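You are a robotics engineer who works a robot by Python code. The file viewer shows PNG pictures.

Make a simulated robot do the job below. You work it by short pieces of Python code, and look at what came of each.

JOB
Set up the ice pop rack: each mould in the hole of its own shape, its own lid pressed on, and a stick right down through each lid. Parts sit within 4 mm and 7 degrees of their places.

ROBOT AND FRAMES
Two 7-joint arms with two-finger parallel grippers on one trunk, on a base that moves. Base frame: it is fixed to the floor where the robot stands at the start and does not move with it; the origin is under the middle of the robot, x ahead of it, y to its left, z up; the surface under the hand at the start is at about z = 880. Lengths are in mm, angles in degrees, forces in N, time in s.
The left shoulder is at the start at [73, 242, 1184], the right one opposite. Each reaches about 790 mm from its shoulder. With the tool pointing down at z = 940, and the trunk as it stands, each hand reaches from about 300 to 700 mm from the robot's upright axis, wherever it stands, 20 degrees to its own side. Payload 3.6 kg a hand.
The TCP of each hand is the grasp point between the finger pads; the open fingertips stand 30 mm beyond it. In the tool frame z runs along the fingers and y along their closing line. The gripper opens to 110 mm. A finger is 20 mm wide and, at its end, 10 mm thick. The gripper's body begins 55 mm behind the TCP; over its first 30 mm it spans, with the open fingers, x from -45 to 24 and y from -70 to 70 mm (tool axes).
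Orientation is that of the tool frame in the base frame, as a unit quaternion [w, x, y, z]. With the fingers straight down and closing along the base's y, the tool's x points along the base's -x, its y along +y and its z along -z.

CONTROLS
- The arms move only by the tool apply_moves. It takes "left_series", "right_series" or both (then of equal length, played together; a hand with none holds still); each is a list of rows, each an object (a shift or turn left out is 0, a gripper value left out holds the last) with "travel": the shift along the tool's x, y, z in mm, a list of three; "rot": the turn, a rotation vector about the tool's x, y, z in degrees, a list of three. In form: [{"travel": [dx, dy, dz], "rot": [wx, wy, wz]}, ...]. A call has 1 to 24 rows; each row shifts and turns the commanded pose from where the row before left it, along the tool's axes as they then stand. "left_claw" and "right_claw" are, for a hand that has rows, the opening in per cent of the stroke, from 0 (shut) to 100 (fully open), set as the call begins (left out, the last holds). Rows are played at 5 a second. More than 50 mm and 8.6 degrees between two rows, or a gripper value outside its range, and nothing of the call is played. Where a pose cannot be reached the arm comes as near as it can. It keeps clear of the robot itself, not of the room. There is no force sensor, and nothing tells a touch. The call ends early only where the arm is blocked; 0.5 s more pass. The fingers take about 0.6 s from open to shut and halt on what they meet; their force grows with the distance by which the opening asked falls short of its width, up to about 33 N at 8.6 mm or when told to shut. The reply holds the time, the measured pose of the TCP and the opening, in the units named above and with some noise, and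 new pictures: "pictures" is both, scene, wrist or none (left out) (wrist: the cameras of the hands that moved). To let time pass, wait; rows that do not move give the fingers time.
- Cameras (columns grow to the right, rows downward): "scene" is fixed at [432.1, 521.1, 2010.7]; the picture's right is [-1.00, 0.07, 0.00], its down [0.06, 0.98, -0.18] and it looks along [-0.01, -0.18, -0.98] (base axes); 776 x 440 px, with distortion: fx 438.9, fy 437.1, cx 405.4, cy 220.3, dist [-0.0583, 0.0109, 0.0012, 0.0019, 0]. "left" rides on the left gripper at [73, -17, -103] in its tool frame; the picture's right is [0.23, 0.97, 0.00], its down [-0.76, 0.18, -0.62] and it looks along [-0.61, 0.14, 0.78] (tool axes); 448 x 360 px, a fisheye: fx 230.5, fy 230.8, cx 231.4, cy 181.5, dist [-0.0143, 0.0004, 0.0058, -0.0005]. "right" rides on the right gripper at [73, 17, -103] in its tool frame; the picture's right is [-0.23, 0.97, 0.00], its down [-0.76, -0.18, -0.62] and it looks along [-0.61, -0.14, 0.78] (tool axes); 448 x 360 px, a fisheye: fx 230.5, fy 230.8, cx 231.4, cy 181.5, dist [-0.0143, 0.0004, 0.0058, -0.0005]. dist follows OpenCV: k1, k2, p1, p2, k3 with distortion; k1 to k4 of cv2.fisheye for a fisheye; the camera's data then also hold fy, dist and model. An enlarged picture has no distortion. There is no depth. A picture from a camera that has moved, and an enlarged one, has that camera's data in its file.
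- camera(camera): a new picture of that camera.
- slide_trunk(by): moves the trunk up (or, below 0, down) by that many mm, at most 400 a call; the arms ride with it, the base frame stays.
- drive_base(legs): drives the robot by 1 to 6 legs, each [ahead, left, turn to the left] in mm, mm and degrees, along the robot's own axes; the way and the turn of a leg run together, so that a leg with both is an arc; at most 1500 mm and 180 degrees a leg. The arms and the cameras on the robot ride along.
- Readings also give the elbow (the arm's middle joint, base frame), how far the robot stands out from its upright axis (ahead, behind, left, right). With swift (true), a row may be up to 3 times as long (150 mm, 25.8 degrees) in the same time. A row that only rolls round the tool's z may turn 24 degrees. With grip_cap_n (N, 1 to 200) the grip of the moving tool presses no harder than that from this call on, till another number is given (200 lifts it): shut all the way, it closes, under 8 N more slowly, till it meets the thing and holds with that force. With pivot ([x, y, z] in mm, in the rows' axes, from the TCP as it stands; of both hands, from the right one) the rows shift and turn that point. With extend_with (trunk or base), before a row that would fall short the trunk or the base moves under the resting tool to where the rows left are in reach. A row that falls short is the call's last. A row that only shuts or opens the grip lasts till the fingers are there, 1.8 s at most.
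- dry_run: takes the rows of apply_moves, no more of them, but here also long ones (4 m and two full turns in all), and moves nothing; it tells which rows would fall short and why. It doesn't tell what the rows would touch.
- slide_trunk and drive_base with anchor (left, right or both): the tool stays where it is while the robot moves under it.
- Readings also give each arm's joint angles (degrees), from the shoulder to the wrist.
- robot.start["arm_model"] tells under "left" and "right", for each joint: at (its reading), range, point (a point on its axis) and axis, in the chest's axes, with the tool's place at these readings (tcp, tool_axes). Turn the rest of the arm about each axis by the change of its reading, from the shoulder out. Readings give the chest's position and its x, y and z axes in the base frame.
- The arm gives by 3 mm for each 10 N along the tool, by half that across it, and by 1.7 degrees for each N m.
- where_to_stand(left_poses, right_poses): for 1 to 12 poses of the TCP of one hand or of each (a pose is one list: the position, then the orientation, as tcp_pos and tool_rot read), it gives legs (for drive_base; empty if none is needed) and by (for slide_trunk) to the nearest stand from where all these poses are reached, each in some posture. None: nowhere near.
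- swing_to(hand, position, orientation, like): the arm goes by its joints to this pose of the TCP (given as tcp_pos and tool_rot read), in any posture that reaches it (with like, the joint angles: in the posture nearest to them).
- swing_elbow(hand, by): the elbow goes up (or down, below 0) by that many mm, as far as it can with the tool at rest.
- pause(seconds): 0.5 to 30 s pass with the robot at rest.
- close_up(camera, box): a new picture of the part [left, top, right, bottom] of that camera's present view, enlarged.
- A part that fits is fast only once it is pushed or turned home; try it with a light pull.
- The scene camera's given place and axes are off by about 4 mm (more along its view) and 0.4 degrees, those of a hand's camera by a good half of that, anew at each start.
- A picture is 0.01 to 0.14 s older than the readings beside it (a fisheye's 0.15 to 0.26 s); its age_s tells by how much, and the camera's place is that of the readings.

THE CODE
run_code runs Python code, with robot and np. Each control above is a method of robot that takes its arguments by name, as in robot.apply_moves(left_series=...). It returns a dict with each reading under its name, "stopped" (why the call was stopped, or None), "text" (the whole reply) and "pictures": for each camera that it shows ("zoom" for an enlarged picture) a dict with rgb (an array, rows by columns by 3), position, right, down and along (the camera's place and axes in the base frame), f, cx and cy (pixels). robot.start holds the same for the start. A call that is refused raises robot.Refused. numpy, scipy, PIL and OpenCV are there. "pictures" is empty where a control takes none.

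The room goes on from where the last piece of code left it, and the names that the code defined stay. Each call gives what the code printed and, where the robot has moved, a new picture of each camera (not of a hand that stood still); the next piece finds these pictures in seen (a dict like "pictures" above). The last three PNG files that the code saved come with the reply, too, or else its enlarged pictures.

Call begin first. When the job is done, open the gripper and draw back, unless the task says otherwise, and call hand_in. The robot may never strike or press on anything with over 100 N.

Request:
begin()

```text
The code runs in /workdir/runs/start0.
time: 0.0
left_tcp_pos: [292.0, 390.4, 1161.2]
left_tool_rot: [-0.001, 0.0, 1.0, 0.0]
left_grip_width: 110.1
left_joint angles: [31.8, 132.4, -10.7, 128.8, 159.8, -95.1, 50.4]
left_elbow: [19.9, 479.6, 1386.6]
right_tcp_pos: [348.3, 7.6, 1228.9]
right_tool_rot: [0.0, 0.0, 1.0, 0.0]
right_grip_width: 110.4
right_joint angles: [137.3, 11.9, -87.8, 97.4, -89.5, 115.9, -130.8]
right_elbow: [313.5, -277.5, 1382.3]
trunk travel left (down, up): [-300.0, 463.0]
robot x, y, heading: [-0.9, -4.3, -0.1]
stands out: [408.0, 270.0, 552.0, 329.0]
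chest position: [54.3, 0.9, 1186.6]
chest axes: [[0.989, 0.0, -0.1478], [0.0, 1.0, -0.0002], [0.1478, 0.0002, 0.989]]
at 0 s; pictures: scene, right, left
```

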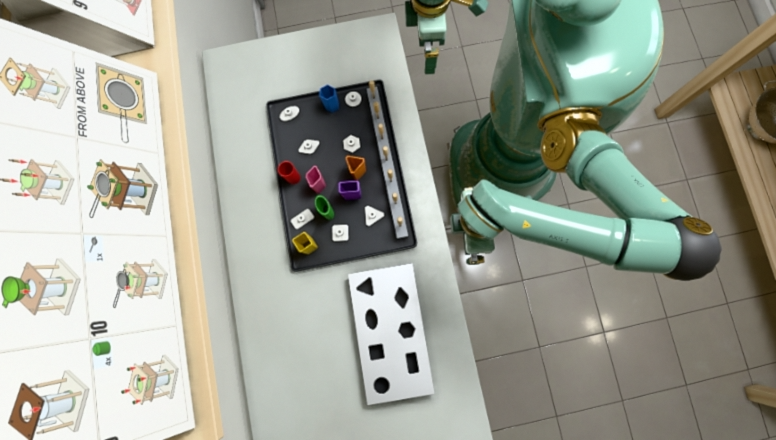

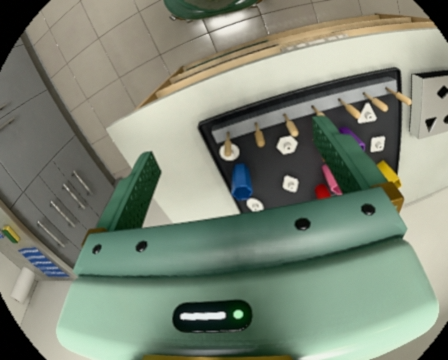

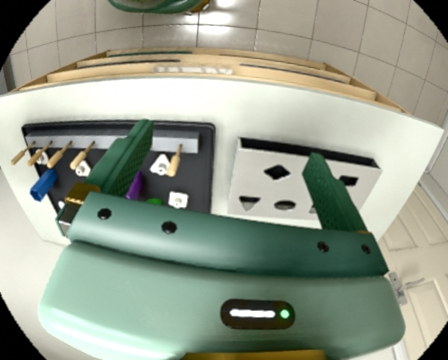

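```python
import json
print(robot.start.keys())
print(json.dumps(robot.start["arm_model"]))
from PIL import Image
r=robot.close_up(camera="scene", box=[255,70,425,280])
z=r["pictures"]["zoom"]
print({k:v for k,v in z.items() if k!='rgb'}, z['rgb'].shape)
print(r['text'])
r2=robot.close_up(camera="scene", box=[330,255,450,415])
print({k:v for k,v in robot.start['pictures']['scene'].items() if k!='rgb'})
print({k:v for k,v in robot.start['pictures']['left'].items() if k!='rgb'})
```

```text
dict_keys(['stopped', 'text', 'time', 'left_tcp_pos', 'left_tool_rot', 'left_grip_width', 'left_joint angles', 'left_elbow', 'right_tcp_pos', 'right_tool_rot', 'right_grip_width', 'right_joint angles', 'right_elbow', 'trunk travel left (down, up)', 'robot x, y, heading', 'stands out', 'chest position', 'chest axes', 'pictures', 'arm_model'])
{"left": {"at": [31.78, 132.41, -10.74, 128.78, 159.83, -95.1, 50.37], "range": [[-66.0, 170.0], [-23.0, 147.0], [-147.0, 147.0], [2.0, 144.0], [-164.0, 164.0], [-164.0, 164.0], [-172.0, 172.0]], "point": [[19.5, 173.5, 0.2], [19.5, 241.5, 0.2], [-13.8, 310.6, 53.9], [-64.9, 475.5, 190.8], [29.3, 461.0, 206.9], [211.4, 389.6, 197.8], [219.6, 389.7, 143.4]], "axis": [[0.0, -1.0, -0.0002], [0.8498, -0.0001, 0.527], [0.3554, -0.7383, -0.5732], [0.224, 0.6627, -0.7146], [-0.9301, 0.3644, 0.0465], [-0.7342, -0.5517, 0.3957], [-0.148, -0.0003, 0.989]], "slides": [false, false, false, false, false, false, false], "tcp": [239.5, 389.7, 9.9], "tool_axes": [[-0.989, 0.0012, -0.148], [0.0011, 1.0, 0.0005], [0.148, 0.0003, -0.989]]}, "right": {"at": [137.32, 11.85, -87.83, 97.37, -89.45, 115.95, -130.77], "range": [[-66.0, 170.0], [-23.0, 147.0], [-147.0, 147.0], [2.0, 144.0], [-164.0, 164.0], [-164.0, 164.0], [-172.0, 172.0]], "point": [[19.5, -173.9, 0.2], [19.5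, -241.9, 0.2], [81.6, -261.2, 67.5], [229.7, -277.5, 229.9], [251.6, -188.0, 259.0], [256.5, 7.1, 275.3], [264.6, 7.1, 220.9]], "axis": [[0.0, -1.0, -0.0002], [0.7354, 0.0001, -0.6776], [0.6631, -0.2055, 0.7197], [-0.7402, -0.0372, 0.6714], [0.0253, 0.9962, 0.083], [-0.5753, 0.5659, -0.5906], [0.1466, 0.0005, -0.9892]], "slides": [false, false, false, false, false, false, false], "tcp": [284.4, 7.2, 87.3], "tool_axes": [[-0.9892, 0.0002, -0.1466], [0.0001, 1.0, 0.0005], [0.1466, 0.0005, -0.9892]]}}
{'position': array([ 432.1,  521.1, 2010.7]), 'right': array([-0.9979,  0.0655,  0.    ]), 'down': array([ 0.0644,  0.9808, -0.1839]), 'along': array([-0.012 , -0.1835, -0.9829]), 'f': 908.4, 'cx': 525.9, 'cy': 317.4, 'age_s': 0.032} (443, 776, 3)
2.07 times; it has an f, cx and cy of its own
{'position': array([ 432.1,  521.1, 2010.7]), 'right': array([-0.9979,  0.0655,  0.    ]), 'down': array([ 0.0644,  0.9808, -0.1839]), 'along': array([-0.012 , -0.1835, -0.9829]), 'f': 438.9, 'cx': 405.4, 'cy': 220.3, 'fy': 437.1, 'dist': array([-0.0583,  0.0109,  0.0012,  0.0019,  0.    ]), 'model': 'radial', 'age_s': 0.032}
{'position': array([ 219.6,  373.9, 1263. ]), 'right': array([-2.244e-01,  9.745e-01, -4.000e-04]), 'down': array([0.763 , 0.1759, 0.6221]), 'along': array([ 0.6062,  0.1393, -0.783 ]), 'f': 230.5, 'cx': 231.4, 'cy': 181.5, 'fy': 230.8, 'dist': array([-0.0143,  0.0004,  0.0058, -0.0005]), 'model': 'fisheye', 'age_s': 0.182}
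at 0 s; pictures: 002_zoom.png, 003_zoom.png
```

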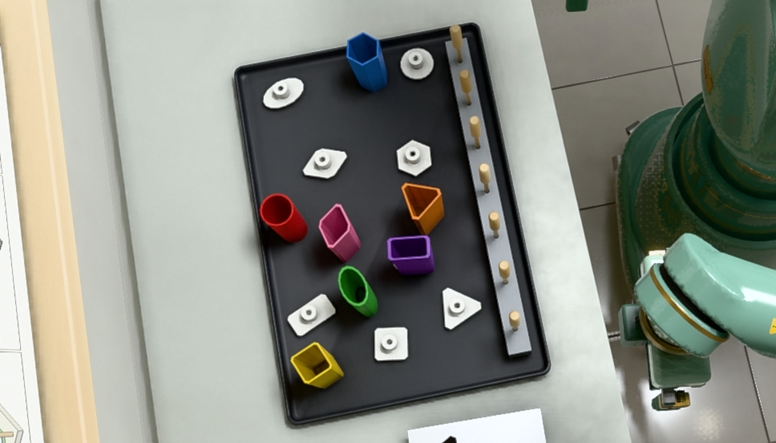

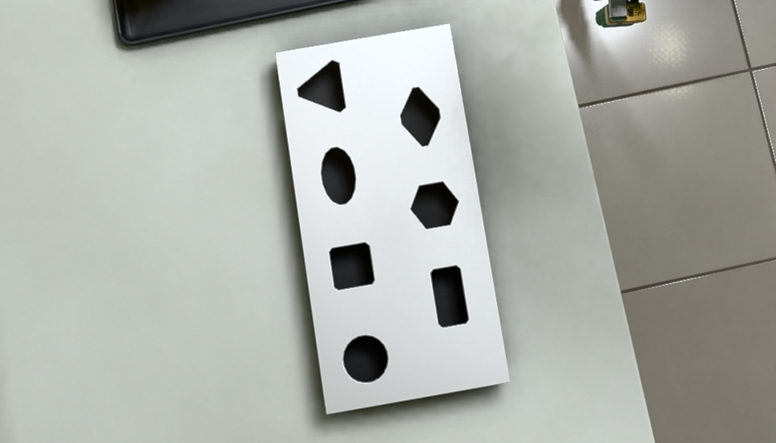

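```python
import cv2, pickle, os
from scipy.spatial.transform import Rotation as R
print(os.getcwd())
Z={}
def zoom(cam,box,name=None):
    r=robot.close_up(camera=cam, box=box)
    z=r["pictures"]["zoom"]
    if name: Z[name]=z
    return z
def save(z,name):
    a=z['rgb'] if isinstance(z,dict) else z
    Image.fromarray(np.ascontiguousarray(a)).save(name)
for n,b in dict(a=[265,75,395,148],b=[265,135,395,208],c=[285,190,415,263]).items():
    z=zoom('scene',b,n); print(z['rgb'].shape,z['f'],z['cx'],z['cy'],z['along'])
```

```text
/workdir/runs/start0
(443, 776, 3) 2575.4 837.0 869.1 [-0.012  -0.1835 -0.9829]
(443, 776, 3) 2590.4 837.2 513.2 [-0.012  -0.1835 -0.9829]
(443, 776, 3) 2604.6 719.1 184.2 [-0.012  -0.1835 -0.9829]
at 0 s; pictures: 004_zoom.png, 005_zoom.png, 006_zoom.png
```

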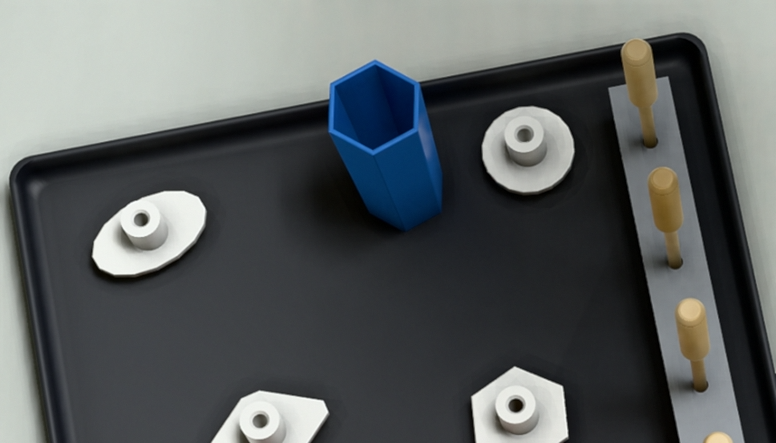

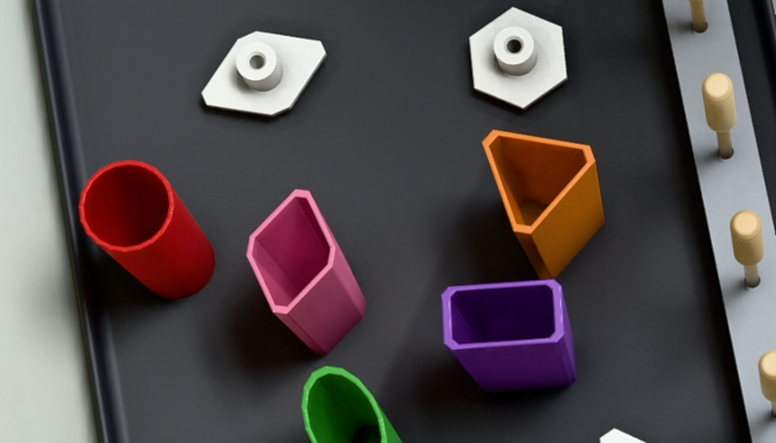

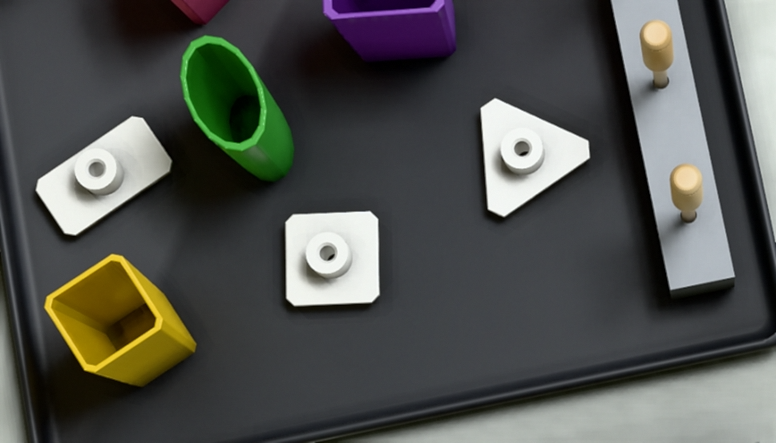

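```python
def ray(c,u,v):
    f=c['f']; fy=c.get('fy',f); m=c.get('model',None)
    x=(u-c['cx'])/f; y=(v-c['cy'])/fy
    if m=='radial':
        p=cv2.undistortPoints(np.array([[[x,y]]],float),np.eye(3),np.array(c['dist'],float))[0,0]; d=np.array([p[0],p[1],1.])
    elif m=='fisheye':
        td=np.hypot(x,y); k=c['dist']; t=td
        for i in range(20):
            g=t*(1+k[0]*t**2+k[1]*t**4+k[2]*t**6+k[3]*t**8)-td
            dg=1+3*k[0]*t**2+5*k[1]*t**4+7*k[2]*t**6+9*k[3]*t**8
            t-=g/dg
        d=np.array([np.sin(t)*x/max(td,1e-9),np.sin(t)*y/max(td,1e-9),np.cos(t)])
    else: d=np.array([x,y,1.])
    w=d[0]*np.array(c['right'])+d[1]*np.array(c['down'])+d[2]*np.array(c['along'])
    return np.array(c['position'],float), w/np.linalg.norm(w)
def onz(c,u,v,z):
    o,d=ray(c,u,v); return o+d*(z-o[2])/d[2]
def proj(c,P):
    P=np.atleast_2d(np.array(P,float))-np.array(c['position'])
    X=P@np.array(c['right']);Y=P@np.array(c['down']);W=P@np.array(c['along'])
    f=c['f']; fy=c.get('fy',f); m=c.get('model',None)
    if m=='fisheye':
        r=np.hypot(X,Y); t=np.arctan2(r,W); k=c['dist']
        td=t*(1+k[0]*t**2+k[1]*t**4+k[2]*t**6+k[3]*t**8); x=td*X/np.maximum(r,1e-9); y=td*Y/np.maximum(r,1e-9)
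    elif m=='radial':
        x=X/W;y=Y/W;k1,k2,p1,p2,k3=c['dist'];r2=x*x+y*y;s=1+k1*r2+k2*r2*r2+k3*r2**3
        x,y=x*s+2*p1*x*y+p2*(r2+2*x*x), y*s+p1*(r2+2*y*y)+2*p2*x*y
    else: x=X/W;y=Y/W
    return np.stack([x*f+c['cx'],y*fy+c['cy']],1)
def tri(obs):
    A=np.zeros((3,3));b=np.zeros(3)
    for c,u,v in obs:
        o,d=ray(c,u,v); M=np.eye(3)-np.outer(d,d); A+=M;b+=M@o
    P=np.linalg.solve(A,b)
    return P,[float(np.linalg.norm(np.cross(P-ray(c,u,v)[0],ray(c,u,v)[1]))) for c,u,v in obs]
np.set_printoptions(precision=1,suppress=True,linewidth=160)
S=robot.start['pictures']
for n,(k,u,v,z) in dict(blueT=('a',374,107,980),blueB=('a',405,190,885),lround=('a',528,150,890),loval=('a',149,233,890),ldia=('b',264,73,890),lhex=('b',518,58,890),redT=('b',127,206,980),redB=('b',174,256,885),pinkT=('b',291,251,980),orT=('b',537,171,980),purT=('b',503,315,980),grT=('c',223,93,980),yeT=('c',104,313,980),lrect=('c',104,175,890),lsq=('c',332,258,890),ltri=('c',524,156,890),s0=('a',650,143,900),s6=('c',689,217,900)).items():
    print(n,onz(Z[k],u,v,z))
for u,v in [(349,274),(413,264),(433,394),(367,405),(365,286),(381,385)]:
    print(onz(S['scene'],u,v,930))
print(tri([(S['scene'],413,264),(S['left'],238,147)]))
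print(tri([(S['scene'],433,394),(S['left'],381,167)]))
print(tri([(S['scene'],402,298),(S['left'],277,172)]))
print(tri([(S['scene'],340.5,233),(S['left'],178,199),(S['right'],378,143)]))
print(tri([(S['scene'],329,93),(S['right'],241,191)]))
```

```text
blueT [596.8 -17.9 980. ]
blueB [598.8 -24.8 885. ]
lround [540.1 -38.6 890. ]
loval [717.4  -8.8 890. ]
ldia [665.1  91.7 890. ]
lhex [549.6  92.  890. ]
redT [704.4 180.3 980. ]
redB [708.8 173.8 885. ]
pinkT [637.2 204.1 980. ]
orT [534.4 176.3 980. ]
purT [551.1 237.1 980. ]
grT [617.7 278.  980. ]
yeT [667.8 364.8 980. ]
lrect [687.  290.1 890. ]
lsq [588.8 333.5 890. ]
ltri [503.  293.7 890. ]
s0 [482.6 -33.4 900. ]
s6 [432.5 327.3 900. ]
[565.9 444.5 930. ]
[407.5 430.1 930. ]
[381.8 739.4 930. ]
[538.  754.4 930. ]
[528.1 476.3 930. ]
[502.6 711.1 930. ]
(array([407.5, 429. , 922.8]), [0.5053728806649218, 0.505372880664836])
(array([380.4, 743.5, 911.2]), [0.6679475996842278, 0.6679475996843012])
(array([440. , 510.7, 925.8]), [0.34606770081100446, 0.3460677008113083])
(array([587.1, 334.4, 885.9]), [1.883997094005972, 0.9134119250861978, 2.6989192893276415])
(array([596.6, -28.7, 955.2]), [0.8409600994713281, 0.8409600994714782])
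at 0 s; pictures: none, as the robot has not moved
```

```python
for u,v in [(395,14),(430,178),(492,439),(204,51),(250,439)]:
    print(onz(S['scene'],u,v,880))
def qdown(yaw):
    # yaw: heading of tool -x (deg) ; yaw=0: tool x = -base x
    Rm=R.from_euler('z',yaw,degrees=True)*R.from_quat([0,1,0,0])
    x,y,z,w=Rm.as_quat(); return [w,x,y,z]
for pts in [[(717,-9,920)],[(502,711,980)],[(717,-9,920),(502,711,980),(668,365,950),(704,180,950),(432,327,980)],[(502,711,980),(668,365,950),(704,180,950),(432,327,980),(597,-18,950)]]:
    r=robot.where_to_stand(left_poses=[list(p)+qdown(0) for p in pts])
    print(r['text'])
```

```text
[ 408.8 -306.4  880. ]
[345.2 199.1 880. ]
[244.5 864.8 880. ]
[ 968.9 -229.1  880. ]
[833.9 829.5 880. ]
legs: [[150.0, -150.0, 0.0]]
by: -100.0
legs: [[75.0, 150.0, 0.0]]
by: 0.0
legs: [[75.0, 75.0, 0.0], [0.0, 0.0, -30.0]]
by: -200.0
legs: [[0.0, 150.0, 0.0], [0.0, 0.0, -30.0]]
by: -200.0
at 0 s; pictures: scene
```

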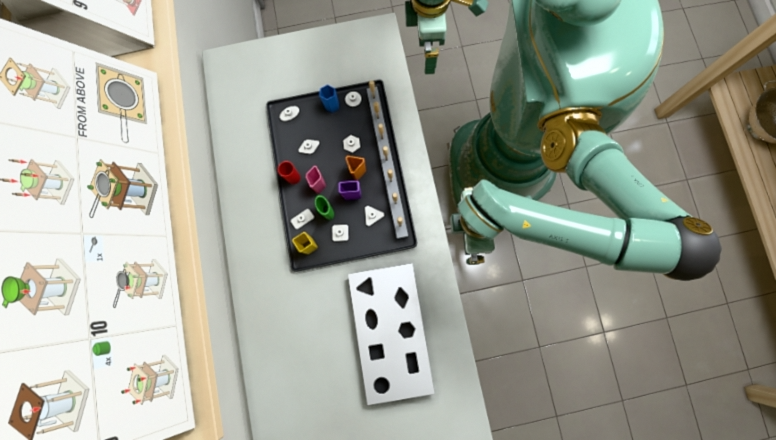

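```python
np.set_printoptions(precision=2,suppress=True,linewidth=160)
for i in range(5):
    r=robot.pause(seconds=0.5); print(r['left_tcp_pos'],r['left_tool_rot'],r['left_grip_width'],r['left_joint angles'],r['robot x, y, heading'],r['chest position'])
r=robot.slide_trunk(by=-100,anchor='both'); print(r['text'])
```

```text
[292.0, 390.4, 1161.1] [-0.001, 0.0, 1.0, 0.0] 110.1 [31.8, 132.4, -10.7, 128.8, 159.8, -95.1, 50.4] [-0.9, -4.3, -0.1] [54.3, 0.9, 1186.6]
[292.0, 390.4, 1161.1] [-0.001, 0.0, 1.0, 0.0] 110.1 [31.8, 132.4, -10.7, 128.8, 159.8, -95.1, 50.4] [-0.9, -4.3, -0.1] [54.3, 0.9, 1186.6]
[292.0, 390.4, 1161.2] [-0.001, 0.0, 1.0, 0.0] 110.1 [31.8, 132.4, -10.7, 128.8, 159.8, -95.1, 50.4] [-0.9, -4.3, -0.1] [54.3, 0.9, 1186.6]
[292.0, 390.4, 1161.2] [-0.001, 0.0, 1.0, 0.0] 110.1 [31.8, 132.4, -10.7, 128.8, 159.8, -95.1, 50.4] [-0.9, -4.3, -0.1] [54.3, 0.9, 1186.6]
[292.0, 390.4, 1161.2] [-0.001, 0.0, 1.0, 0.0] 110.1 [31.8, 132.4, -10.7, 128.8, 159.8, -95.1, 50.4] [-0.9, -4.3, -0.1] [54.3, 0.9, 1186.6]
time: 3.6
left_tcp_pos: [293.6, 390.5, 1161.4]
left_tool_rot: [-0.001, 0.0, 1.0, 0.0]
left_grip_width: 110.1
left_joint angles: [33.9, 134.3, -10.3, 127.5, 163.4, -97.4, 49.5]
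left_elbow: [14.4, 467.7, 1373.8]
left hand out of reach, approached as far as the arm can: row 1
right_tcp_pos: [348.4, 8.1, 1229.0]
right_tool_rot: [0.0, 0.0, 1.0, 0.0]
right_grip_width: 110.4
right_joint angles: [139.9, 11.5, -87.1, 95.8, -88.8, 118.0, -132.3]
right_elbow: [315.5, -277.7, 1374.3]
trunk travel left (down, up): [-285.0, 478.0]
robot x, y, heading: [-0.9, -4.3, -0.1]
stands out: [408.0, 270.0, 545.0, 328.0]
chest position: [59.7, -0.4, 1171.9]
chest axes: [[0.9868, 0.0, -0.1619], [0.0, 1.0, -0.0002], [0.1619, 0.0002, 0.9868]]
at 4 s; pictures: scene
```

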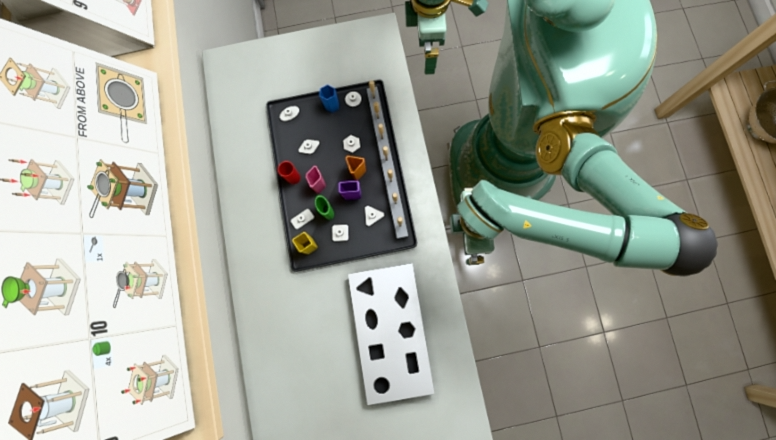

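```python
AM=robot.start['arm_model']
def fk(hand,q,chest=None):
    m=AM[hand]; Rm=np.eye(3); t=np.zeros(3); pts=[]
    for i in range(7):
        a=np.array(m['axis'][i],float);a/=np.linalg.norm(a);p=np.array(m['point'][i],float)
        pts.append(Rm@p+t)
        Ri=R.from_rotvec(a*np.radians(q[i]-m['at'][i])).as_matrix()
        t=Rm@(p-Ri@p)+t; Rm=Rm@Ri
    P=Rm@np.array(m['tcp'])+t; T=Rm@np.array(m['tool_axes']).T; pts=np.array(pts)
    if chest is not None:
        cp,cR=chest; P=cR@P+cp; T=cR@T; pts=pts@cR.T+cp
    return P,T,pts
def chest_of(r): return np.array(r['chest position']),np.array(r['chest axes']).T
print(fk('left',r['left_joint angles'],chest_of(r)))
from scipy.optimize import least_squares
def Rq(q): return R.from_quat([q[1],q[2],q[3],q[0]]).as_matrix()
def qR(M):
    x,y,z,w=R.from_matrix(M).as_quat(); return [float(w),float(x),float(y),float(z)]
def Rd(yaw): return Rq(qdown(yaw))
def ik(hand,P,T,chest,q0,w=0.01):
    rg=np.array(AM[hand]['range']); q0=np.clip(q0,rg[:,0]+1,rg[:,1]-1)
    def f(q):
        p,t,_=fk(hand,q,chest)
        return np.r_[p-P,200*R.from_matrix(t@T.T).as_rotvec(),w*(q-q0)]
    s=least_squares(f,q0,bounds=(rg[:,0],rg[:,1]),max_nfev=60)
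    return s.x,np.linalg.norm(s.fun[:6])
rng=np.random.default_rng(0); rg=np.array(AM['left']['range'])
np.set_printoptions(precision=1,suppress=True,linewidth=160)
for i in range(16):
    q,e=ik('left',np.array([480,400,1000.]),Rd(0),chest_of(r),rng.uniform(rg[:,0],rg[:,1]))
    if e<1: print(q,fk('left',q,chest_of(r))[2][3])
```

```text
(array([ 293.4 ,  389.69, 1161.26]), array([[-1.,  0., -0.],
       [ 0.,  1., -0.],
       [ 0., -0., -1.]]), array([[  78.97,  173.1 , 1168.91],
       [  78.98,  241.1 , 1168.89],
       [  51.73,  308.09, 1228.37],
       [  15.93,  468.05, 1375.59],
       [ 111.63,  455.81, 1381.35],
       [ 293.53,  389.86, 1351.25],
       [ 293.55,  389.89, 1296.24]]))
[ 143.9   -2.8  147.    99.7 -130.6  -54.2  -34.3] [ 318.6  242.  1370.9]
[126.7 -19.4 121.4  99.7 -91.7 -78.4 -45.8] [ 354.7  161.  1294.5]
[  63.1   60.3  -37.    99.7 -164.   147.1  149. ] [ 229.9  503.4 1087.4]
[  81.3  -21.2   63.1   99.7  -16.9 -146.4  -12.9] [ 368.8  152.7 1088.9]
[-27.5 133.6  13.9  99.7 142.4 -68.2  38.3] [ 233.6  462.1 1328.5]
[  65.    61.5  -40.1   99.7 -159.8  143.7  152.1] [ 228.3  506.3 1094.2]
[137.9 -10.5 137.3  99.7  32.8  62.8 104.2] [ 335.1  203.7 1345.6]
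at 4 s; pictures: none, as the robot has not moved
```

```python
from scipy.spatial.transform import Slerp
ST={'r':r}
def upd(r):
    ST['r']=r; return r
def pose(hand='left',r=None):
    r=r or ST['r']; return np.array(r[hand+'_tcp_pos'],float),Rq(r[hand+'_tool_rot'])
def mkrows(P0,T0,P1,T1,step=30,rstep=6,ease=True):
    d=np.linalg.norm(P1-P0); rv=R.from_matrix(T0.T@T1).as_rotvec(); a=np.degrees(np.linalg.norm(rv))
    n=max(d/step,a/rstep)
    if ease and n>1.5:
        w=np.array([0.35,0.7]+[1.]*int(max(0,np.ceil(n-2.1)))+[0.7,0.35])
    else: w=np.ones(int(max(1,np.ceil(n))))
    s=np.r_[0,np.cumsum(w)/w.sum()]; rows=[]
    for i in range(len(w)):
        Ti=T0@R.from_rotvec(rv*s[i]).as_matrix()
        rows.append({'travel':[float(x) for x in Ti.T@(P1-P0)*(s[i+1]-s[i])],'rot':[float(x) for x in np.degrees(rv)*(s[i+1]-s[i])]})
    return rows
def play(rows,hand='left',claw=None,**kw):
    for i in range(0,len(rows),24):
        a={hand+'_series':rows[i:i+24]}
        if claw is not None: a[hand+'_claw']=float(claw)
        r=upd(robot.apply_moves(**a,**kw))
        if r['stopped'] or 'out of reach' in r['text'] or 'short' in r['text']:
            print('!!',r['stopped'],r['text']); raise RuntimeError('move stopped')
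    return r
def move(P,T=None,hand='left',step=30,rstep=6,claw=None,check=True,**kw):
    P0,T0=pose(hand); P=np.array(P,float)
    if T is None: T=T0
    elif np.isscalar(T): T=Rd(T)
    rows=mkrows(P0,T0,P,T,step,rstep)
    return play(rows,hand,claw,**kw)
def dry(P,T,hand='left'):
    P0,T0=pose(hand)
    if np.isscalar(T): T=Rd(T)
    rows=mkrows(P0,T0,np.array(P,float),T,60,12,False)
    return robot.dry_run(**{hand+'_series':rows})['text']
def yawof(T): return np.degrees(np.arctan2(-T[1,0],-T[0,0]))
def show(hand='left'):
    P,T=pose(hand); r=ST['r']
    print(hand,np.round(P,2),'yaw %.2f'%yawof(T),'tilt',np.round(np.degrees(T[:2,2]),2).tolist(),'w',r[hand+'_grip_width'],'q',r[hand+'_joint angles'],'el',r[hand+'_elbow'])
print(dry([250,-380,1230],-45,'right'))
print(dry([400,480,1100],0,'left'))
```

```text
right hand would fall short: row 7 (row 7: joint 1, 6 at its end (1 is at the shoulder); short by 49.0 mm and 5.0 degrees; another posture of the arm reaches the last pose; with extend_with the robot looks for a place from which the rows are in reach)
every row is in reach
at 4 s; pictures: scene
```

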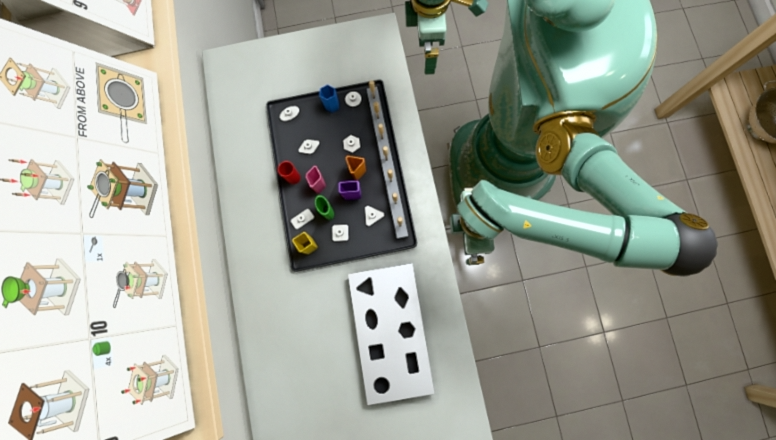

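```python
for P,y in [([330,-330,1230],-20),([350,-300,1200],0),([300,-420,1200],-20),([330,-380,1230],0),([200,-550,1200],-45)]:
    print(P,y,dry(P,y,'right'))
move([420,480,1100],0); show()
```

```text
[330, -330, 1230] -20 every row is in reach
[350, -300, 1200] 0 every row is in reach
[300, -420, 1200] -20 right hand would fall short: row 7, 8 (row 7: joint 1, 7 at its end (1 is at the shoulder); short by 20.0 mm and 1.0 degrees; another posture of the arm reaches the last pose; with extend_with the robot looks for a place from which the rows are in reach)
[330, -380, 1230] 0 right hand would fall short: row 6, 7 (row 6: joint 1, 7 at its end (1 is at the shoulder); short by 41.0 mm and 0.0 degrees; another posture of the arm reaches the last pose; with extend_with the robot looks for a place from which the rows are in reach)
[200, -550, 1200] -45 right hand would fall short: row 7, 8, 9, 10 (row 7: joint 1, 6 at its end (1 is at the shoulder); short by 45.0 mm and 3.0 degrees; another posture of the arm reaches the last pose; with extend_with the robot looks for a place from which the rows are in reach)
left [ 418.1  479.2 1099.9] yaw -0.00 tilt [-0.11, 0.0] w 110.1 q [0.1, 120.6, 5.1, 99.6, 148.5, -96.4, 40.2] el [132.2, 510.8, 1321.6]
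at 6 s; pictures: scene, left
```

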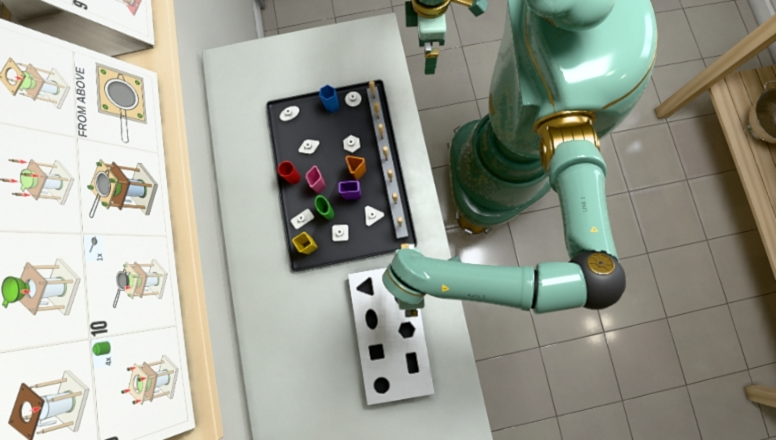

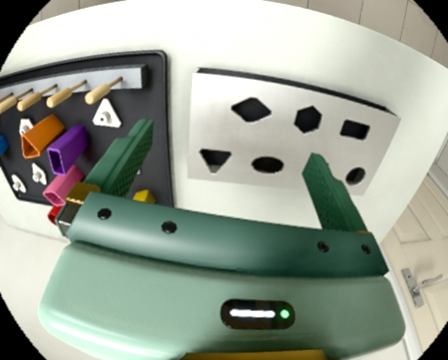

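```python
r=upd(robot.swing_to(hand='right',position=[260,-450,1200],orientation=qdown(-10)))
print(r['text'])
```

```text
time: 11.4
left_tcp_pos: [417.4, 479.6, 1100.2]
left_tool_rot: [-0.001, 0.0, 1.0, 0.0]
left_grip_width: 110.1
left_joint angles: [0.6, 120.5, 5.1, 99.6, 148.7, -97.0, 40.5]
left_elbow: [132.7, 510.3, 1323.5]
right_tcp_pos: [260.7, -450.2, 1199.5]
right_tool_rot: [-0.002, 0.087, 0.996, -0.001]
right_grip_width: 110.4
right_joint angles: [56.6, 113.6, -13.4, 119.0, -114.8, 145.8, 154.5]
right_elbow: [10.3, -532.9, 1269.2]
trunk travel left (down, up): [-285.0, 478.0]
robot x, y, heading: [-0.9, -4.3, -0.1]
stands out: [476.0, 270.0, 579.0, 604.0]
chest position: [59.0, -0.3, 1170.4]
chest axes: [[0.9867, 0.0, -0.1624], [0.0, 1.0, 0.0], [0.1624, 0.0, 0.9867]]
at 11 s; pictures: scene, right
```

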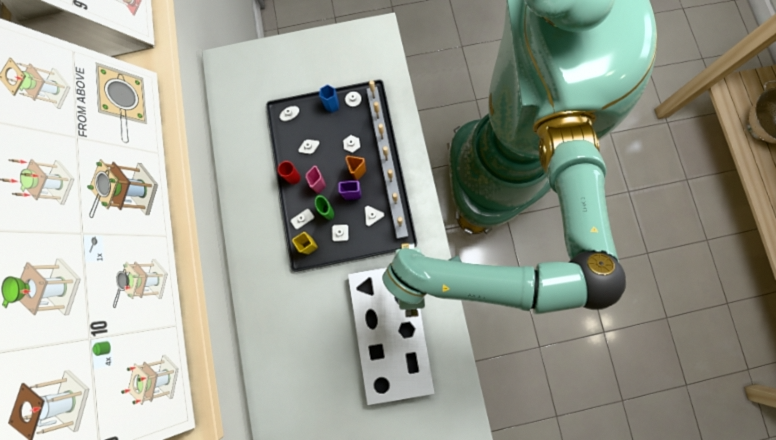

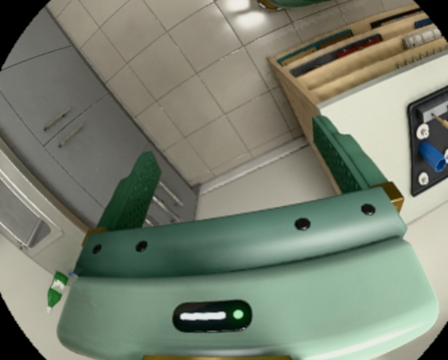

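```python
cp0,cR0=chest_of(ST['r'])
def chest_at(bx,by,h):
    Rz=R.from_euler('z',h,degrees=True).as_matrix()
    return Rz@cp0+np.array([bx,by,0]),Rz@cR0
tg=dict(blue=(597,-18,960),red=(704,180,960),yel=(668,365,960),loval=(717,-9,920),lround=(540,-39,920),lrect=(687,290,920),ltri=(503,294,920),s0=(482,-33,1080),s3=(457,147,1080),s6=(432,327,990),s6u=(432,327,1090),hround=(502,711,1090),hrect=(420,660,1090),hdia=(440,510,1090),htri=(528,476,950))
q0=np.array(ST['r']['left_joint angles'])
rg=np.array(AM['left']['range'])
def ikm(P,T,ch,q0):
    mid=rg.mean(1); half=(rg[:,1]-rg[:,0])/2
    def f(q):
        p,t,_=fk('left',q,ch)
        m=np.maximum(0,np.abs(q-mid)-(half-15))
        return np.r_[p-P,200*R.from_matrix(t@T.T).as_rotvec(),0.005*(q-q0),0.03*m]
    s=least_squares(f,q0,bounds=(rg[:,0],rg[:,1]),max_nfev=60)
    return s.x,np.linalg.norm(s.fun[:6])
for b in [(40,90,-20),(40,90,-10),(45,60,-15),(30,130,-25)]:
    ch=chest_at(*b); print(b)
    for n,P in tg.items():
        q,e=ikm(np.array(P,float),Rd(0),ch,q0)
        print('  ',n,q,'err %.1f'%e,'marg %.0f'%np.min(np.minimum(q-rg[:,0],rg[:,1]-q)))
```

```text
(40, 90, -20)
   blue [-66.  147.   68.   97.4 120.3 -74.5 101.9] err 63.5 marg 0
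   red [-58.6 145.8  44.5  72.  142.  -79.1  66.7] err 0.0 marg 1
   yel [-36.2 128.9  14.2  86.2 142.8 -68.2  45.6] err 0.0 marg 18
   loval [-66.  147.   58.8  83.3 119.8 -60.3  81.3] err 102.4 marg 0
   lround [-66.  147.   63.6 107.3 112.6 -64.6 108.5] err 80.0 marg 0
   lrect [-52.3 134.8  29.1  81.  138.8 -66.8  54. ] err 0.0 marg 12
   ltri [-26.6 118.6  11.6 128.9 109.5 -63.9  87.5] err 0.0 marg 15
   s0 [-65.6 147.   90.  110.7 133.6 -98.3 128.2] err 58.0 marg 0
   s3 [-26.1 137.3  48.7 128.4 145.2 -82.7 109.3] err 0.0 marg 10
   s6 [  8.9 132.2 -17.8 144.  121.4 -55.   75. ] err 2.0 marg 0
   s6u [ 27.9 132.3 -11.6 139.4 148.9 -80.6  73.6] err 0.0 marg 5
   hround [  45.6  116.3  -49.9   67.1  147.9 -107.9   13.1] err 0.0 marg 16
   hrect [ 57.6 134.1 -64.   95.5 147.  -97.9  15.9] err 0.0 marg 13
   hdia [ 55.3 133.2 -49.8 120.9 145.9 -95.5  44.5] err 0.0 marg 14
   htri [ 14.9 118.9 -37.  112.7 126.6 -62.3  41.8] err 0.0 marg 28
(40, 90, -10)
   blue [-66.  147.   69.6 103.5 113.3 -62.   95. ] err 129.4 marg 0
   red [-66.  147.   62.5  76.6 128.  -77.8  70.6] err 46.4 marg 0
   yel [-54.1 138.3  37.9  74.9 142.1 -77.2  49. ] err 0.0 marg 9
   loval [-66.  147.   62.3  91.9 111.6 -50.4  79.2] err 172.7 marg 0
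   lround [-66.  147.   65.5 111.6 107.1 -55.  101.3] err 142.7 marg 0
   lrect [-65.8 147.   47.9  67.4 138.4 -77.   55.4] err 0.0 marg 0
   ltri [-43.2 133.2  29.7 120.4 115.2 -60.8  83.5] err 0.0 marg 14
   s0 [-66.  147.   89.2 114.2 125.7 -82.6 115.4] err 114.2 marg 0
   s3 [-43.5 145.6  67.5 118.7 144.2 -91.5 112.1] err 0.0 marg 1
   s6 [-14.4 127.6  13.4 137.3 122.9 -65.5  82.9] err 0.0 marg 7
   s6u [  3.3 132.3  13.9 132.6 148.7 -78.6  74.7] err 0.0 marg 11
   hround [  12.1  108.8  -10.5   65.4  146.3 -111.1   19.5] err 0.0 marg 18
   hrect [ 40.2 124.7 -44.6  95.2 147.8 -95.8  19.8] err 0.0 marg 16
   hdia [ 30.8 126.5 -26.2 117.8 146.8 -89.4  44.8] err 0.0 marg 17
   htri [-17.5 113.    5.4 107.1 125.2 -73.9  50.7] err 0.0 marg 34
(45, 60, -15)
   blue [-66.  147.   68.6  99.9 118.7 -72.4  99. ] err 73.8 marg 0
   red [-64.6 147.   55.4  68.3 137.9 -85.7  67.4] err 0.0 marg 0
   yel [-42.1 132.3  19.7  81.1 145.1 -69.9  41.6] err 0.0 marg 15
   loval [-66.  147.   60.   86.4 117.5 -58.3  79.4] err 115.7 marg 0
   lround [-66.  147.   64.2 109.5 111.3 -63.2 105.7] err 88.5 marg 0
   lrect [-56.  138.5  32.9  76.5 140.5 -68.7  50.3] err 0.0 marg 9
   ltri [-30.  122.9  14.1 125.8 111.7 -60.8  80.8] err 0.0 marg 18
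   s0 [-65.3 147.   90.  112.8 132.9 -96.  124.3] err 64.3 marg 0
   s3 [-28.1 137.7  50.9 127.5 145.1 -83.6 105.6] err 0.0 marg 9
   s6 [ 11.  118.3 -12.5 141.2 121.4 -72.9  80.1] err 0.0 marg 3
   s6u [ 23.  132.   -8.5 136.3 148.6 -79.9  68.2] err 0.0 marg 8
   hround [  26.5  111.   -31.6   57.8  149.2 -109.5    9.3] err 0.0 marg 15
   hrect [  56.1  125.6  -57.5   89.4  146.1 -103.6   17.3] err 0.0 marg 18
   hdia [ 45.7 130.6 -43.7 116.1 146.4 -91.9  38.2] err 0.0 marg 16
   htri [ 12.5 110.7 -26.8 107.7 125.  -73.6  44.1] err 0.0 marg 36
(30, 130, -25)
   blue [-66.  147.   67.3  94.  121.3 -75.  103.4] err 60.9 marg 0
   red [-57.6 144.1  42.7  72.2 142.4 -78.6  69.3] err 0.0 marg 3
   yel [-32.4 126.3  11.2  89.3 140.6 -68.   50.8] err 0.0 marg 21
   loval [-66.  147.   57.6  79.8 121.7 -60.9  82.5] err 97.8 marg 0
   lround [-66.  147.   63.1 104.  113.8 -64.7 110. ] err 78.6 marg 0
   lrect [-49.6 133.4  25.3  83.  138.9 -65.1  57. ] err 0.0 marg 14
   ltri [-25.7 118.   10.9 130.2 108.7 -64.4  93.6] err 0.0 marg 14
   s0 [-66.  147.   89.6 107.3 133.2 -98.9 130. ] err 57.8 marg 0
   s3 [-27.2 137.6  49.2 126.8 145.2 -83.2 113.7] err 0.0 marg 9
   s6 [  5.6 137.4 -17.  144.  124.7 -49.3  75.5] err 8.9 marg 0
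   s6u [ 28.5 132.4 -10.7 141.2 149.3 -80.4  80.3] err 0.0 marg 3
   hround [  52.4  123.8  -59.6   76.2  148.4 -103.4   15.6] err 0.0 marg 16
   hrect [  70.6  137.5  -67.1  102.2  144.8 -106.7   27.5] err 0.0 marg 9
   hdia [ 62.2 135.2 -52.7 125.6 146.3 -99.   52.6] err 0.0 marg 12
   htri [ 16.9 122.7 -42.2 117.  126.  -57.2  44.7] err 0.0 marg 24
at 11 s; pictures: none, as the robot has not moved
```

```python
ch=chest_at(40,90,-20)
for n in ['blue','loval','s0','s3','s6','red','htri','hround']:
    print(n); sols=[]
    for i in range(25):
        q,e=ikm(np.array(tg[n],float),Rd(0),ch,rng.uniform(rg[:,0],rg[:,1]))
        mg=np.min(np.minimum(q-rg[:,0],rg[:,1]-q))
        if e<1 and mg>2: sols.append((q,mg,fk('left',q,ch)[2][3]))
    for q,mg,el in sorted(sols,key=lambda s:s[0][0]): print('   ',np.round(q),'%.0f'%mg,np.round(el))
```

```text
blue
    [  73.   11.  -50.   77.  117. -151.  132.] 13 [ 479.  226. 1049.]
    [  90.   19.  -78.   77.  119. -119.  117.] 42 [ 504.  255. 1123.]
    [  90.   19.  -78.   77. -141.  119. -143.] 23 [ 504.  255. 1123.]
    [  93.   19.  -84.   77.  121. -114.  115.] 42 [ 506.  257. 1139.]
    [ 106.   18. -104.   77.  128.  -96.  106.] 36 [ 506.  253. 1195.]
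    [ 111.   17. -112.   77. -100.   89. -130.] 35 [ 502.  247. 1219.]
    [ 116.   14. -121.   77.  137.  -81.   97.] 26 [ 495.  237. 1243.]
loval
    [  88.  -10.    3.   12.   31. -110.   65.] 10 [ 466.  135. 1136.]
    [  88.  -10.   -1.   12.   34. -110.   65.] 10 [ 467.  135. 1136.]
    [  88.   -9.   -7.   12.   41. -110.   66.] 10 [ 467.  135. 1136.]
    [  89.  -12.   21.   11.   13. -109.   63.] 9 [ 466.  134. 1137.]
    [  91.   -5.  -59.   12.   91. -106.   69.] 10 [ 467.  136. 1137.]
    [  93.   -4.  -78.   12.  109. -104.   68.] 10 [ 467.  136. 1137.]
    [  94.   -4.  -94.   12.  124. -101.   67.] 10 [ 467.  136. 1138.]
    [  95.   -4. -103.   12.  133. -100.   67.] 10 [ 467.  136. 1138.]
    [  98.  -14.  134.   11. -104.  -96.   55.] 9 [ 467.  134. 1138.]
s0
    [ 114.   18.  -89.   97.  142. -115.  137.] 22 [ 498.  255. 1243.]
    [ 125.   17. -103.   97.  -97.  100. -116.] 40 [ 481.  256. 1293.]
    [ 128.   16. -107.   97.  146.  -95.  122.] 18 [ 474.  254. 1308.]
    [ 132.   15. -111.   97.  -87.   91. -115.] 36 [ 466.  251. 1323.]
    [ 133.   15. -113.   97.  148.  -90.  117.] 16 [ 462.  250. 1329.]
    [ 145.    7. -129.   97.  -63.   75. -120.] 18 [ 419.  228. 1379.]
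    [ 151.    2. -137.   97.  -51.   69. -126.] 10 [ 393.  211. 1398.]
s3
    [-37. 132.  62. 128. 144. -94. 119.] 15 [ 433.  432. 1316.]
    [ -33.  134.   57.  128.  -88.   90. -118.] 13 [ 425.  428. 1331.]
    [-26. 137.  49. 128. 145. -83. 110.] 10 [ 411.  420. 1354.]
    [-22. 140.  44. 128. 146. -78. 105.] 7 [ 400.  412. 1371.]
    [ 103.   50.  -72.  128. -124.  132. -128.] 16 [ 478.  424. 1189.]
    [ 112.   52.  -82.  128.  149. -122.  141.] 15 [ 471.  432. 1218.]
    [ 127.   52.  -99.  128. -104.  108. -120.] 16 [ 456.  436. 1263.]
    [ 129.   51. -102.  128.  145. -107.  129.] 16 [ 454.  436. 1270.]
    [ 150.   45. -126.  128.  145.  -87.  113.] 16 [ 420.  426. 1339.]
s6
red
    [ -60.  145.   47.   72.  -86.   81. -158.] 2 [ 493.  354. 1244.]
    [ 72. -16.  42.  72.  67. 152. 101.] 7 [ 438.  129. 1049.]
    [ 72. -16.  42.  72.  67. 152. 101.] 7 [ 438.  129. 1049.]
    [  74.  -17.   45.   72.    9. -149.   44.] 6 [ 437.  124. 1054.]
    [  78.  -21.   54.   72.   -8. -138.   33.] 2 [ 434.  109. 1074.]
    [  92.   42.  -81.   72.  121. -113.   87.] 43 [ 495.  380. 1141.]
    [  96.   42.  -88.   72. -127.  108. -165.] 7 [ 496.  381. 1155.]
    [  98.   42.  -91.   72.  123. -106.   84.] 41 [ 496.  381. 1161.]
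    [ 112.   40. -116.   72. -102.   91. -159.] 13 [ 496.  371. 1211.]
    [ 114.   39. -121.   72.  -97.   88. -158.] 14 [ 495.  368. 1220.]
    [120. -18. 132.  72.  36.  77. 140.] 5 [ 442.  117. 1256.]
    [ 120.   35. -133.   72.  -85.   81. -158.] 14 [ 493.  354. 1245.]
    [ 121.   35. -134.   72.  141.  -80.   67.] 13 [ 493.  353. 1247.]
htri
    [ -26.   69.   44.  113. -150.  129.  161.] 11 [ 266.  583. 1081.]
    [-13. 144. -38. 113. -32.  33. 162.] 3 [ 371.  439. 1380.]
    [-12. 142. -38. 113. -37.  34. 166.] 5 [ 366.  448. 1378.]
    [  2. 129. -35. 113. 136. -48.  29.] 18 [ 328.  511. 1346.]
    [ 27. 112. -42. 113. 123. -73.  48.] 31 [ 288.  572. 1269.]
    [ 77. 103. -77. 113. 120. -96.  59.] 31 [ 268.  594. 1189.]
    [ 78.  -3.  77. 113.  53. 139.  42.] 20 [ 476.  203. 1057.]
    [  85.   -4.   84.  113.  -35. -125.  -43.] 19 [ 485.  194. 1094.]
    [  86.   -4.   84.  113.  -36. -124.  -44.] 19 [ 486.  193. 1097.]
    [112.  -2. 105. 113.  59.  85.  67.] 21 [ 491.  203. 1229.]
    [117.  -0. 109. 113. -77. -78. -65.] 23 [ 488.  212. 1251.]
    [ 129.  105. -118.  113.  121. -114.   67.] 29 [ 264.  593. 1129.]
hround
    [ -61.   78.  101.   67.  141. -158.   49.] 5 [ 266.  595. 1159.]
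    [ -60.   78.  101.   67.  141. -158.   49.] 6 [ 266.  595. 1159.]
    [ -60.   78.  101.   67.  142. -158.   49.] 6 [ 266.  595. 1159.]
    [ -59.   78.  101.   67.  142. -159.   50.] 5 [ 266.  595. 1158.]
    [-22. 140. -77.  67.   1.  83.  88.] 7 [ 386.  456. 1353.]
    [ -10.  138.  -70.   67. -151.  -80.  -35.] 9 [ 351.  479. 1364.]
    [  3. 133. -62.  67. -38.  81. 112.] 14 [ 312.  508. 1360.]
    [ 14. 129. -57.  67. -56.  85. 119.] 18 [ 284.  532. 1346.]
    [  43.  117.  -50.   67.  149. -106.   11.] 15 [ 245.  578. 1280.]
    [  92.  105.  -63.   67. -151.  141.  107.] 13 [ 252.  598. 1188.]
    [  95.   45.   65.   67.  -11. -153.  -24.] 11 [ 467.  447. 1167.]
    [  96.  104.  -65.   67.  138. -143.   38.] 21 [ 254.  597. 1182.]
    [124.  39.  82.  67.  33. 110.  57.] 46 [ 461.  425. 1267.]
    [139.  38.  91.  67.  22.  95.  70.] 31 [ 434.  432. 1313.]
    [159.  40. 104.  67.  -1.  83.  89.] 11 [ 383.  458. 1355.]
at 11 s; pictures: none, as the robot has not moved
```

```python
move([300,420,1150],0); show()
for n,b in dict(r1=[330,258,460,331],r2=[335,298,465,371],r3=[335,338,465,411]).items():
    z=zoom('scene',b,n)
```

```text
left [ 299.3  419.  1149.1] yaw -0.12 tilt [0.46, 0.23] w 110.1 q [36.0, 129.0, -14.2, 124.7, 159.0, -100.9, 49.7] el [17.6, 490.1, 1351.0]
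at 13 s; pictures: scene, left, 032_zoom.png, 033_zoom.png, 034_zoom.png
```

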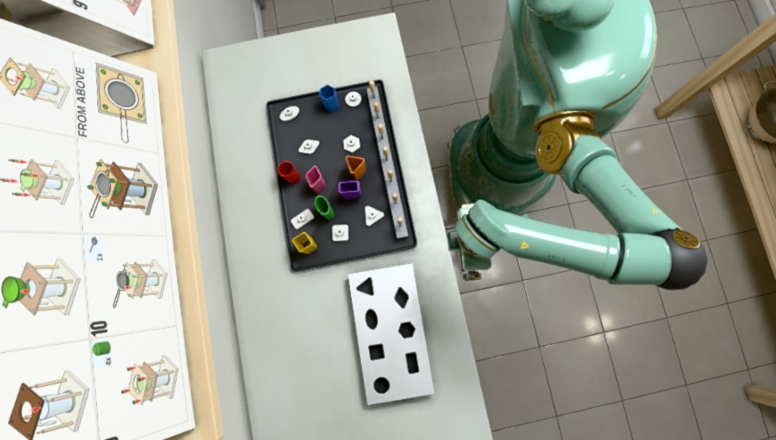

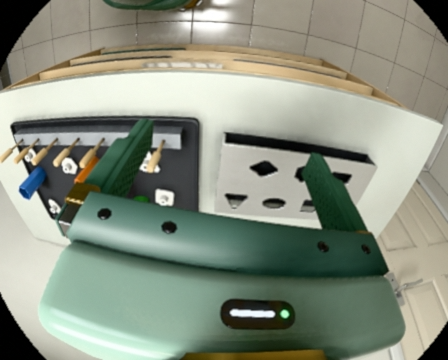

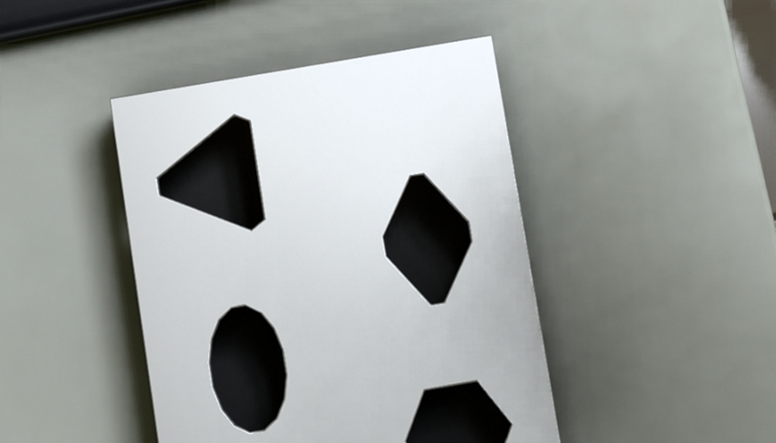

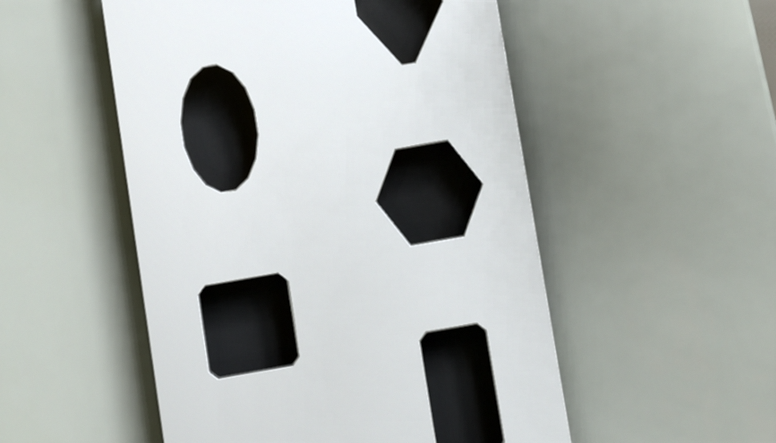

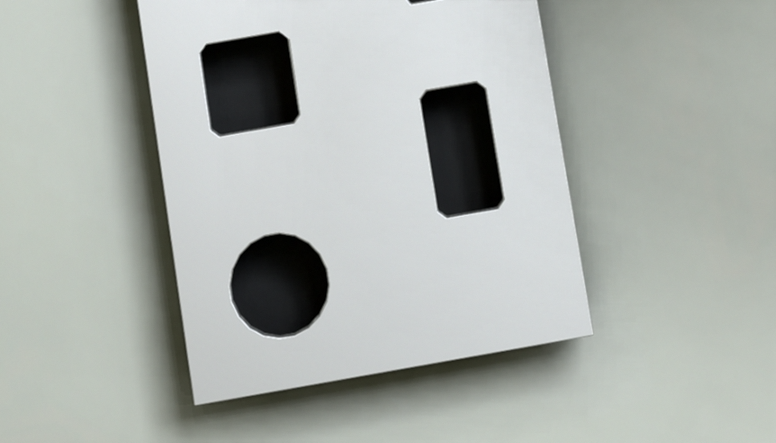

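```python
upd(robot.pause(seconds=1)); show()
for n,b in dict(s1=[320,72,450,145],s2=[325,125,455,198],s3=[330,180,460,253]).items():
    z=zoom('scene',b,n)
print(dry([300,420,1150],0))
r=upd(robot.drive_base(legs=[[35,85,0],[0,0,-20]])); print(r['text'])
```

```text
left [ 299.6  419.  1149. ] yaw -0.11 tilt [0.23, 0.11] w 110.1 q [35.8, 129.0, -14.1, 124.7, 159.1, -100.9, 49.7] el [17.6, 490.1, 1351.0]
every row is in reach
time: 16.3
left_tcp_pos: [458.6, 377.5, 1149.9]
left_tool_rot: [0.002, 0.173, 0.985, 0.001]
left_grip_width: 110.1
left_joint angles: [35.7, 129.1, -14.0, 124.6, 159.1, -101.0, 49.7]
left_elbow: [218.8, 536.1, 1350.6]
right_tcp_pos: [126.0, -428.3, 1199.5]
right_tool_rot: [-0.001, 0.256, 0.967, 0.001]
right_grip_width: 110.4
right_joint angles: [56.9, 113.6, -13.6, 119.1, -114.7, 145.8, 154.5]
right_elbow: [-135.7, -416.2, 1267.4]
trunk travel left (down, up): [-284.0, 479.0]
robot x, y, heading: [35.7, 84.0, -19.9]
stands out: [359.0, 289.0, 563.0, 604.0]
chest position: [89.2, 64.7, 1171.3]
chest axes: [[0.9281, -0.335, -0.1623], [0.3396, 0.9406, 0.0002], [0.1526, -0.0553, 0.9867]]
at 16 s; pictures: scene, right, left, 037_zoom.png, 038_zoom.png, 039_zoom.png
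```

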